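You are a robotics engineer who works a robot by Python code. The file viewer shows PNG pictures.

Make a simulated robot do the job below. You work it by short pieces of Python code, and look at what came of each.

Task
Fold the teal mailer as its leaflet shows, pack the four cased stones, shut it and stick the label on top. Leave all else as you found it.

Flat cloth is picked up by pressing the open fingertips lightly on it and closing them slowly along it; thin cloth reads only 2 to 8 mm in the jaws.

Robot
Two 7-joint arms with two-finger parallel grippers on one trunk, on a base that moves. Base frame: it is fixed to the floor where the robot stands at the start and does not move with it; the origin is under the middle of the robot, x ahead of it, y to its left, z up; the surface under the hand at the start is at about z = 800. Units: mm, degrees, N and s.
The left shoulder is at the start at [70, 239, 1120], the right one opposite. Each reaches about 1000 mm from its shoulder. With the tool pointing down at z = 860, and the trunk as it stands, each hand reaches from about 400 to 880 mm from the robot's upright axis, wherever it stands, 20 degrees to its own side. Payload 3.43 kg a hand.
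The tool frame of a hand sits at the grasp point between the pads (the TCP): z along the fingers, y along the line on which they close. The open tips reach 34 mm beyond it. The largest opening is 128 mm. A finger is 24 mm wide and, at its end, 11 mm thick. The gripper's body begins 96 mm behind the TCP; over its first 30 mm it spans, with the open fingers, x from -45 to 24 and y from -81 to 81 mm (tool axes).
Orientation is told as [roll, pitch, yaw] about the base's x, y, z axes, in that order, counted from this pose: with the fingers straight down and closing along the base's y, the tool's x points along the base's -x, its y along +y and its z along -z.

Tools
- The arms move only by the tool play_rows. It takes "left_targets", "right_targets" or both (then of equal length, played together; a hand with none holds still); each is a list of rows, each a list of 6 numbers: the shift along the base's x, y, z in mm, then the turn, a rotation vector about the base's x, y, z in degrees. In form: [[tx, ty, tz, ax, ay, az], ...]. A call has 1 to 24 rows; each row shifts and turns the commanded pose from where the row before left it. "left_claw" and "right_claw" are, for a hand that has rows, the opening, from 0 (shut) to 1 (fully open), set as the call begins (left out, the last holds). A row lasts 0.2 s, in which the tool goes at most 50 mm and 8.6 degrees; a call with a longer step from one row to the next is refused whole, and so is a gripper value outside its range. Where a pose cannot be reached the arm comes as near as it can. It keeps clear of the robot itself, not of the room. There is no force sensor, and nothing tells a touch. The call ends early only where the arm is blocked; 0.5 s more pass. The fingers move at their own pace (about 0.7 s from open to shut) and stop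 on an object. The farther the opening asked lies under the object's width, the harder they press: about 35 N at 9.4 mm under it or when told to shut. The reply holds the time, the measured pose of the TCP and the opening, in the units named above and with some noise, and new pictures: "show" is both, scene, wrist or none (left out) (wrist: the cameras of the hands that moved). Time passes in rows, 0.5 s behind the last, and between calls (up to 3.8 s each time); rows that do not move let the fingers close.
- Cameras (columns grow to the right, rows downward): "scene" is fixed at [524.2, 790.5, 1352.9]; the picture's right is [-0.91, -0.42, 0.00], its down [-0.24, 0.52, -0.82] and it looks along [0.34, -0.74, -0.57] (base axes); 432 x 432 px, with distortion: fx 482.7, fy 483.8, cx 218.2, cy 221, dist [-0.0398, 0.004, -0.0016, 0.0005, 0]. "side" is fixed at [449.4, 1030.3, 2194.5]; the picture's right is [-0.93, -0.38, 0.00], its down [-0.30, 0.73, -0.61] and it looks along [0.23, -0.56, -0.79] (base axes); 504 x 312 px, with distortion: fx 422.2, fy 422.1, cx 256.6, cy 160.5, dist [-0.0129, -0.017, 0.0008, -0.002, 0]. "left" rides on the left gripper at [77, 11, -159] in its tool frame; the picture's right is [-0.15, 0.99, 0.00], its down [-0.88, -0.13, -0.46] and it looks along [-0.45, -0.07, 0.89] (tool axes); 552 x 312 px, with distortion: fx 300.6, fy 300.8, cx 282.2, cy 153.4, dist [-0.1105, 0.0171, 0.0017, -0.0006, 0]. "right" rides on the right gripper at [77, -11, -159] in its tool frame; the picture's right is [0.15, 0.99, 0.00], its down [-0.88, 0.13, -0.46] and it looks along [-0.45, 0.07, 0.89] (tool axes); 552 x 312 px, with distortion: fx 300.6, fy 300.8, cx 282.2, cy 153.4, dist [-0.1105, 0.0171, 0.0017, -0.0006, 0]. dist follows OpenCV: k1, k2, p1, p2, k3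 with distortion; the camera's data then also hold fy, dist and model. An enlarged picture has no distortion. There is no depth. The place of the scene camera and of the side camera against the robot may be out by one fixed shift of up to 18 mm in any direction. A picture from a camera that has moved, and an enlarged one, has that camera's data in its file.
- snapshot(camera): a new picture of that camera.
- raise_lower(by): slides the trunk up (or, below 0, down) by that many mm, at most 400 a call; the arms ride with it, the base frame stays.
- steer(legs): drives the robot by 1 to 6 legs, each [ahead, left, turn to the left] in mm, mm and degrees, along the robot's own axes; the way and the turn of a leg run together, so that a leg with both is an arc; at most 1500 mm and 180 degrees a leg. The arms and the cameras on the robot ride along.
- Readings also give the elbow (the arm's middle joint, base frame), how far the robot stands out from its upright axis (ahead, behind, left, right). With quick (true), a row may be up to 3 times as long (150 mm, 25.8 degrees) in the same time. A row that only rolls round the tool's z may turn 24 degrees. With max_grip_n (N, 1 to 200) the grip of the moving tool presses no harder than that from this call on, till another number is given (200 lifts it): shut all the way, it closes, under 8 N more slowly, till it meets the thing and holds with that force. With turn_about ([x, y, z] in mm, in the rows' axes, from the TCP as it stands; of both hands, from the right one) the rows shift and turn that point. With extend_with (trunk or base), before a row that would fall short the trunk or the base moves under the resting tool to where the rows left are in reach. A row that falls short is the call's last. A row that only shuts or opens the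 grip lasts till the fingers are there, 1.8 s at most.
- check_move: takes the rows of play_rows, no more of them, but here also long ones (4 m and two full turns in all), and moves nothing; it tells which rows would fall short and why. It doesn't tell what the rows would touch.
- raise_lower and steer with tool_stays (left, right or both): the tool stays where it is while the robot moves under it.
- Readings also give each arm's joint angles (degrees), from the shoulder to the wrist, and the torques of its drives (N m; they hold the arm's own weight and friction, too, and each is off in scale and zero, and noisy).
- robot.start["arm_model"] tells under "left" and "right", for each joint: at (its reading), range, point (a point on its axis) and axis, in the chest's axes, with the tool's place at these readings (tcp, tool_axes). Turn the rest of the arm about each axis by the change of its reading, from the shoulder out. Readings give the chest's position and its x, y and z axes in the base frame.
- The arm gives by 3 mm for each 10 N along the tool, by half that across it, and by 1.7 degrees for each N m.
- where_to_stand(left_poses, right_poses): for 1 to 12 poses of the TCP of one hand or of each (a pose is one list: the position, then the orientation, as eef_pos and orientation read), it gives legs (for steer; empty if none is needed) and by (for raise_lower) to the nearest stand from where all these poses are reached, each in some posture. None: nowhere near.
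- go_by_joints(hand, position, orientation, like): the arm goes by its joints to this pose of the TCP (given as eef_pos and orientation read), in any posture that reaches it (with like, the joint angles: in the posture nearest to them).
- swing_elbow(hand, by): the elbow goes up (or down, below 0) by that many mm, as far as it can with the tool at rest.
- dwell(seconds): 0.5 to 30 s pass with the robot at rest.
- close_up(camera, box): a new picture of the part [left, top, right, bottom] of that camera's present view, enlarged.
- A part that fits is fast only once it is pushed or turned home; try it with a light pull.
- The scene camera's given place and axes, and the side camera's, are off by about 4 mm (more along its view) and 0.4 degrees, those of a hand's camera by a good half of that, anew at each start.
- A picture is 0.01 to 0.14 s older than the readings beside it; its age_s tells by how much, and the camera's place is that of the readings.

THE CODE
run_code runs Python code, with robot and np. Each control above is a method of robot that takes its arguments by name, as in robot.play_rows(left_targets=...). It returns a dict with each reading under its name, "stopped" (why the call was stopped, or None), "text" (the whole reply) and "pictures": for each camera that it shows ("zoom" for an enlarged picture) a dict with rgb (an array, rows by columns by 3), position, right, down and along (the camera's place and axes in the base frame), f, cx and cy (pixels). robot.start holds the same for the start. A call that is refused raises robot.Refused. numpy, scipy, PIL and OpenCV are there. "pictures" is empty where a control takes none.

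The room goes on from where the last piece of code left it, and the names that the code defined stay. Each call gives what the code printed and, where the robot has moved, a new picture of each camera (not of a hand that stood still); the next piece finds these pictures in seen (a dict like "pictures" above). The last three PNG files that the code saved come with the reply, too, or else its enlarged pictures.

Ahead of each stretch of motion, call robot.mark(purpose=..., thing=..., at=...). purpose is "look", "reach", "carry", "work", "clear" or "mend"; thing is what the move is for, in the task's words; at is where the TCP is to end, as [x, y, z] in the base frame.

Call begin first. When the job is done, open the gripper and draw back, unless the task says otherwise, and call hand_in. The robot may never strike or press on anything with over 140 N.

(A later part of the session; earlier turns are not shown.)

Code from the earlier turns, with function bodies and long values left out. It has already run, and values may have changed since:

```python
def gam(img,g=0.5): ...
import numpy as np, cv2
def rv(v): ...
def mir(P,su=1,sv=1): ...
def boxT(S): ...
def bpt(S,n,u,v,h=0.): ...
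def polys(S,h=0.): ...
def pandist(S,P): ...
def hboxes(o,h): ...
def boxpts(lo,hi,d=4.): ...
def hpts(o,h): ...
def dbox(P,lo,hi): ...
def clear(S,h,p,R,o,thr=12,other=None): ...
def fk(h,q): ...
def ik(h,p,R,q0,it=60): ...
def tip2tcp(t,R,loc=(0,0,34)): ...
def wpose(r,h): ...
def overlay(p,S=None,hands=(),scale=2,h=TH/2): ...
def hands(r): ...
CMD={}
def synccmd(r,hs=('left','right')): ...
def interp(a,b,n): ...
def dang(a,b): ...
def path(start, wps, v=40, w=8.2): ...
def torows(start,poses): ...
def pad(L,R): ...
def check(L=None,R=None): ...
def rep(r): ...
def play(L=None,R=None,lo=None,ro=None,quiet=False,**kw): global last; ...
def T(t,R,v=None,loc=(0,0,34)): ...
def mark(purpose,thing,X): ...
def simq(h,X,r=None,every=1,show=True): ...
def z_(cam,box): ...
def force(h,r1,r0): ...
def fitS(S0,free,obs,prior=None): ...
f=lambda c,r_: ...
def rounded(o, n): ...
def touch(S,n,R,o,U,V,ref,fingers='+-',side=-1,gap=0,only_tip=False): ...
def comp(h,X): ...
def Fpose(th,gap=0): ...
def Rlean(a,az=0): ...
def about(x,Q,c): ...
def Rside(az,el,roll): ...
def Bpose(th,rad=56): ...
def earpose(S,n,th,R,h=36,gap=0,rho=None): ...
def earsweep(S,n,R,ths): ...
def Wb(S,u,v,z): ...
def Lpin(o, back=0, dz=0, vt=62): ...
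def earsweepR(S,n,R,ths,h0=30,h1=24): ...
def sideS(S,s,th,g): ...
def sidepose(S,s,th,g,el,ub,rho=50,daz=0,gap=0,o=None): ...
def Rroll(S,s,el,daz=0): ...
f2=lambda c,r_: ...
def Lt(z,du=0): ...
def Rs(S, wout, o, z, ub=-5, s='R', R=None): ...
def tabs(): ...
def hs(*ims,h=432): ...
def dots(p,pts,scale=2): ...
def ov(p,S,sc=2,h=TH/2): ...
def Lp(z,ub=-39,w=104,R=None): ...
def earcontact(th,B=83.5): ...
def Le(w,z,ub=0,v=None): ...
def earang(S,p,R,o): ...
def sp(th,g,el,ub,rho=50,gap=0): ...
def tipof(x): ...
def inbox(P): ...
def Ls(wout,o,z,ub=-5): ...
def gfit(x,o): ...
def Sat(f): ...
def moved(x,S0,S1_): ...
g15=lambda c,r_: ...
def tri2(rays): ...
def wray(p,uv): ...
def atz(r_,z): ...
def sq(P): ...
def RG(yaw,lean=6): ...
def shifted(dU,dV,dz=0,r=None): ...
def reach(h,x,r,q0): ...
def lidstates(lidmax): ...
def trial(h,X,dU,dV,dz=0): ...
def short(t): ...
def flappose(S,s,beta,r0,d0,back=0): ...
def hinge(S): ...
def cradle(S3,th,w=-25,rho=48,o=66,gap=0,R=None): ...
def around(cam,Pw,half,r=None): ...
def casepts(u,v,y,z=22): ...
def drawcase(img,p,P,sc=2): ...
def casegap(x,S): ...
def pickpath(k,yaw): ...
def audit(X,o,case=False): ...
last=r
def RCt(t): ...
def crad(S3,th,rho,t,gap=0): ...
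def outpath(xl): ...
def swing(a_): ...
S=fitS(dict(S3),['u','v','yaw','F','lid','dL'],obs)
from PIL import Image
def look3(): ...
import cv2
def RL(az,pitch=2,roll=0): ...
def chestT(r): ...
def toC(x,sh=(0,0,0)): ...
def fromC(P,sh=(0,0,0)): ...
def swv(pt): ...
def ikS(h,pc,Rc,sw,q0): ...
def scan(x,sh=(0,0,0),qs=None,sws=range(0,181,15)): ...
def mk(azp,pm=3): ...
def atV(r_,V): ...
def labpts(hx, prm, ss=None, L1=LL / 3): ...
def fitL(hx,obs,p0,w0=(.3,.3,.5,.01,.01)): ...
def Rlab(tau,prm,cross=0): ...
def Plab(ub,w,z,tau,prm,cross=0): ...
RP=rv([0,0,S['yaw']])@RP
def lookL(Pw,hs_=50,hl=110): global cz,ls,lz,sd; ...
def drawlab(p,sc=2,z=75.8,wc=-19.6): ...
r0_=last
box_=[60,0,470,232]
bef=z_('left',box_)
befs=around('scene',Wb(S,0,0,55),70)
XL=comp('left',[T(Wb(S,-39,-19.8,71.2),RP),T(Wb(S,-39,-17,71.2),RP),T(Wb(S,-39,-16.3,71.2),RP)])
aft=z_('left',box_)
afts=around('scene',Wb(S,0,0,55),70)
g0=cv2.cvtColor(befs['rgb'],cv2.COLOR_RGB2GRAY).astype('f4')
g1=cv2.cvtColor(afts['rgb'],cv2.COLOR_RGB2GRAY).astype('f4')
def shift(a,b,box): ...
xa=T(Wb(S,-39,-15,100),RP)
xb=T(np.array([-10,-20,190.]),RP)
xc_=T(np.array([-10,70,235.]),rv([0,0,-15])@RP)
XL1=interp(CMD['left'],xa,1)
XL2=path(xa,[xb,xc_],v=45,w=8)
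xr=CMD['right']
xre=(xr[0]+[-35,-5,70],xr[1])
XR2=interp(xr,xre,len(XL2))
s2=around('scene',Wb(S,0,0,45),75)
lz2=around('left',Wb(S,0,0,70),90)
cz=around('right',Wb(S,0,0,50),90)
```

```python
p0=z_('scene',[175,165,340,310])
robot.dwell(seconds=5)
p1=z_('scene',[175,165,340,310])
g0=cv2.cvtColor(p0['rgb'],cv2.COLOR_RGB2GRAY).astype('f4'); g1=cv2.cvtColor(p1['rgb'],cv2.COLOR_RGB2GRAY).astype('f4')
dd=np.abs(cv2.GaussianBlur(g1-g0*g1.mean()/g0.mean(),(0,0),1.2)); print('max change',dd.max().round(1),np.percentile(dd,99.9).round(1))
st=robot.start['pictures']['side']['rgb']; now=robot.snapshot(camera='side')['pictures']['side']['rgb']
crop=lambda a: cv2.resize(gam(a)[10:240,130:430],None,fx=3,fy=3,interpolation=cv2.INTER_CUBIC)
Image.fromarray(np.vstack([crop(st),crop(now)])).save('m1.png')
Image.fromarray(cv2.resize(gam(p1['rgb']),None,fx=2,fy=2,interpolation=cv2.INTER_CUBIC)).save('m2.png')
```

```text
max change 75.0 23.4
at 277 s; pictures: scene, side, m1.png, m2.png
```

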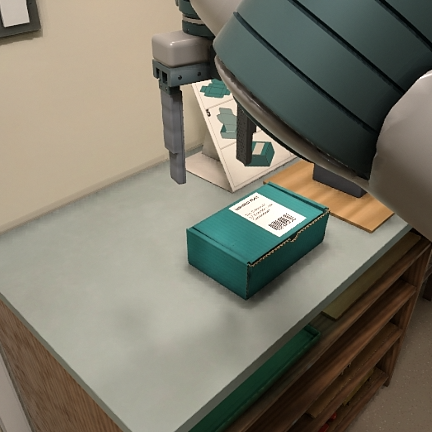

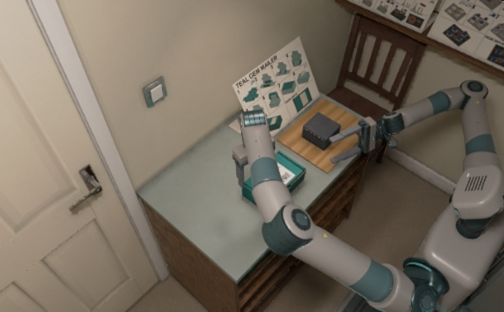

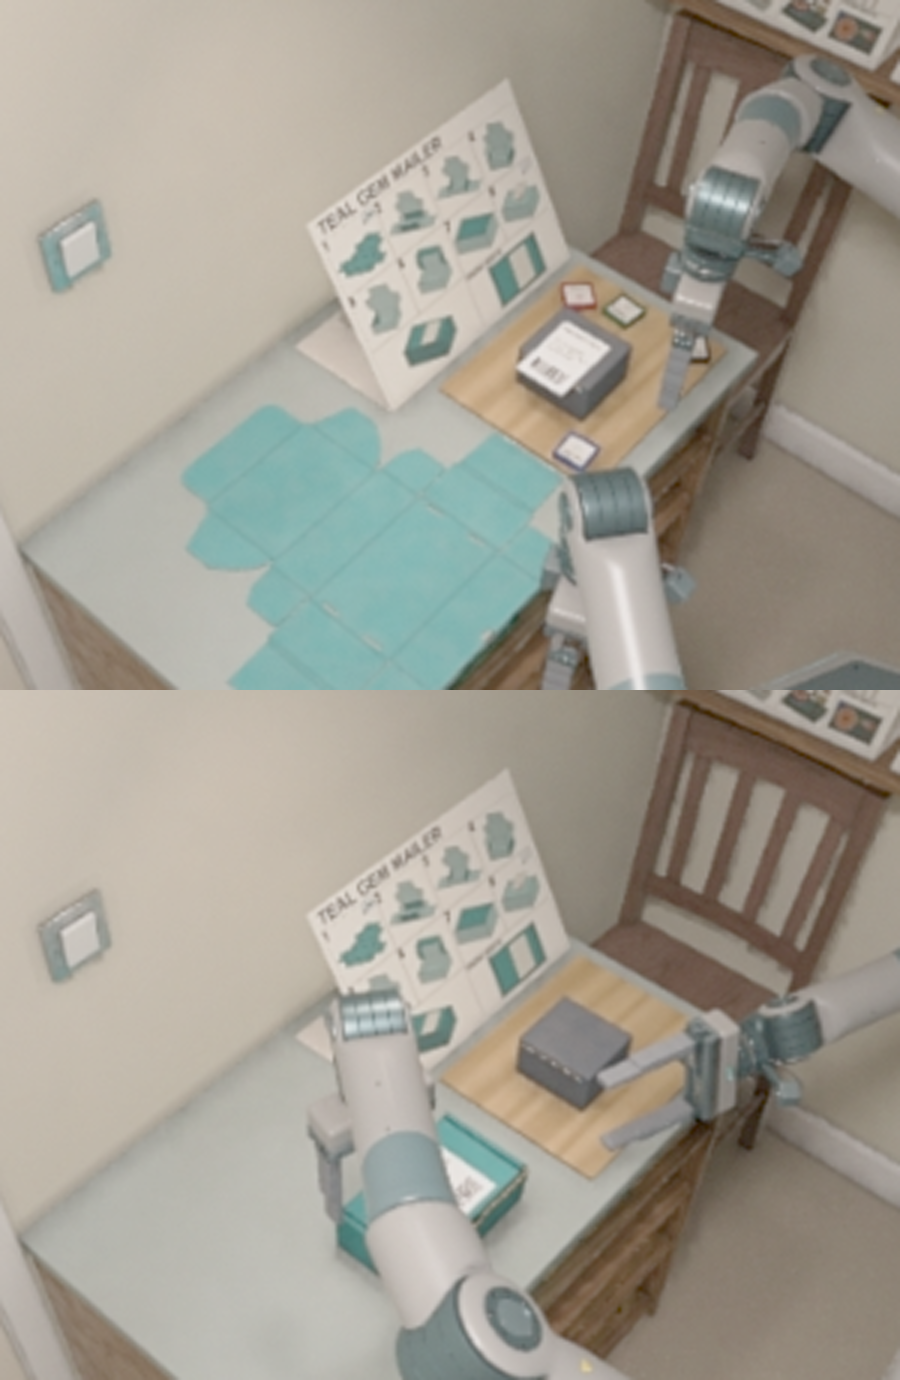

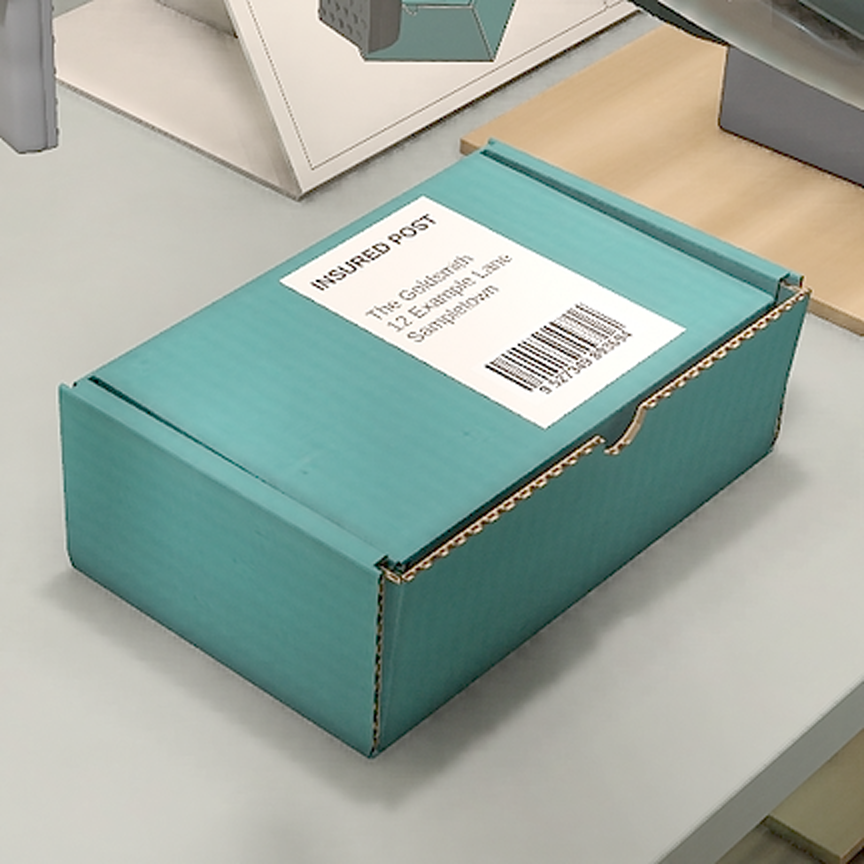

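```python
ys,xs=np.where(dd>15); print(len(ys),ys.min(),ys.max(),xs.min(),xs.max())
print('box region max',dd[90:,:].max().round(1))
Image.fromarray(cv2.resize(np.clip(dd*6,0,255).astype('u1'),None,fx=2,fy=2)).save('m1.png')
```

```text
396 0 77 9 412
box region max 2.9
at 277 s; pictures: m1.png
```

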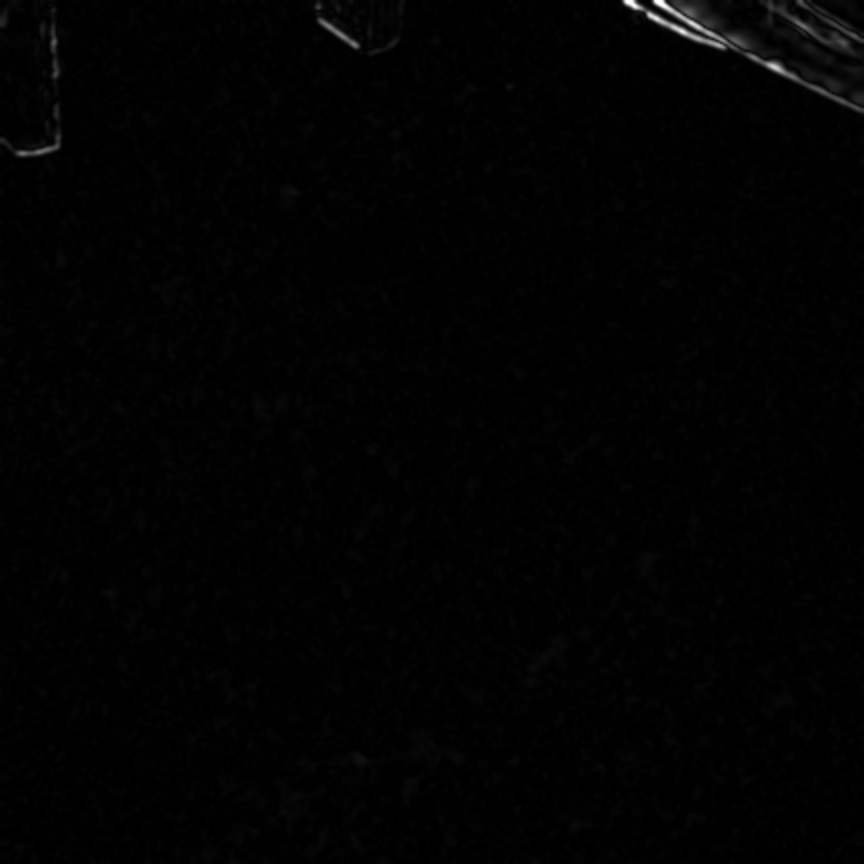

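Request:
hand_in()

```text
Handed in.
```

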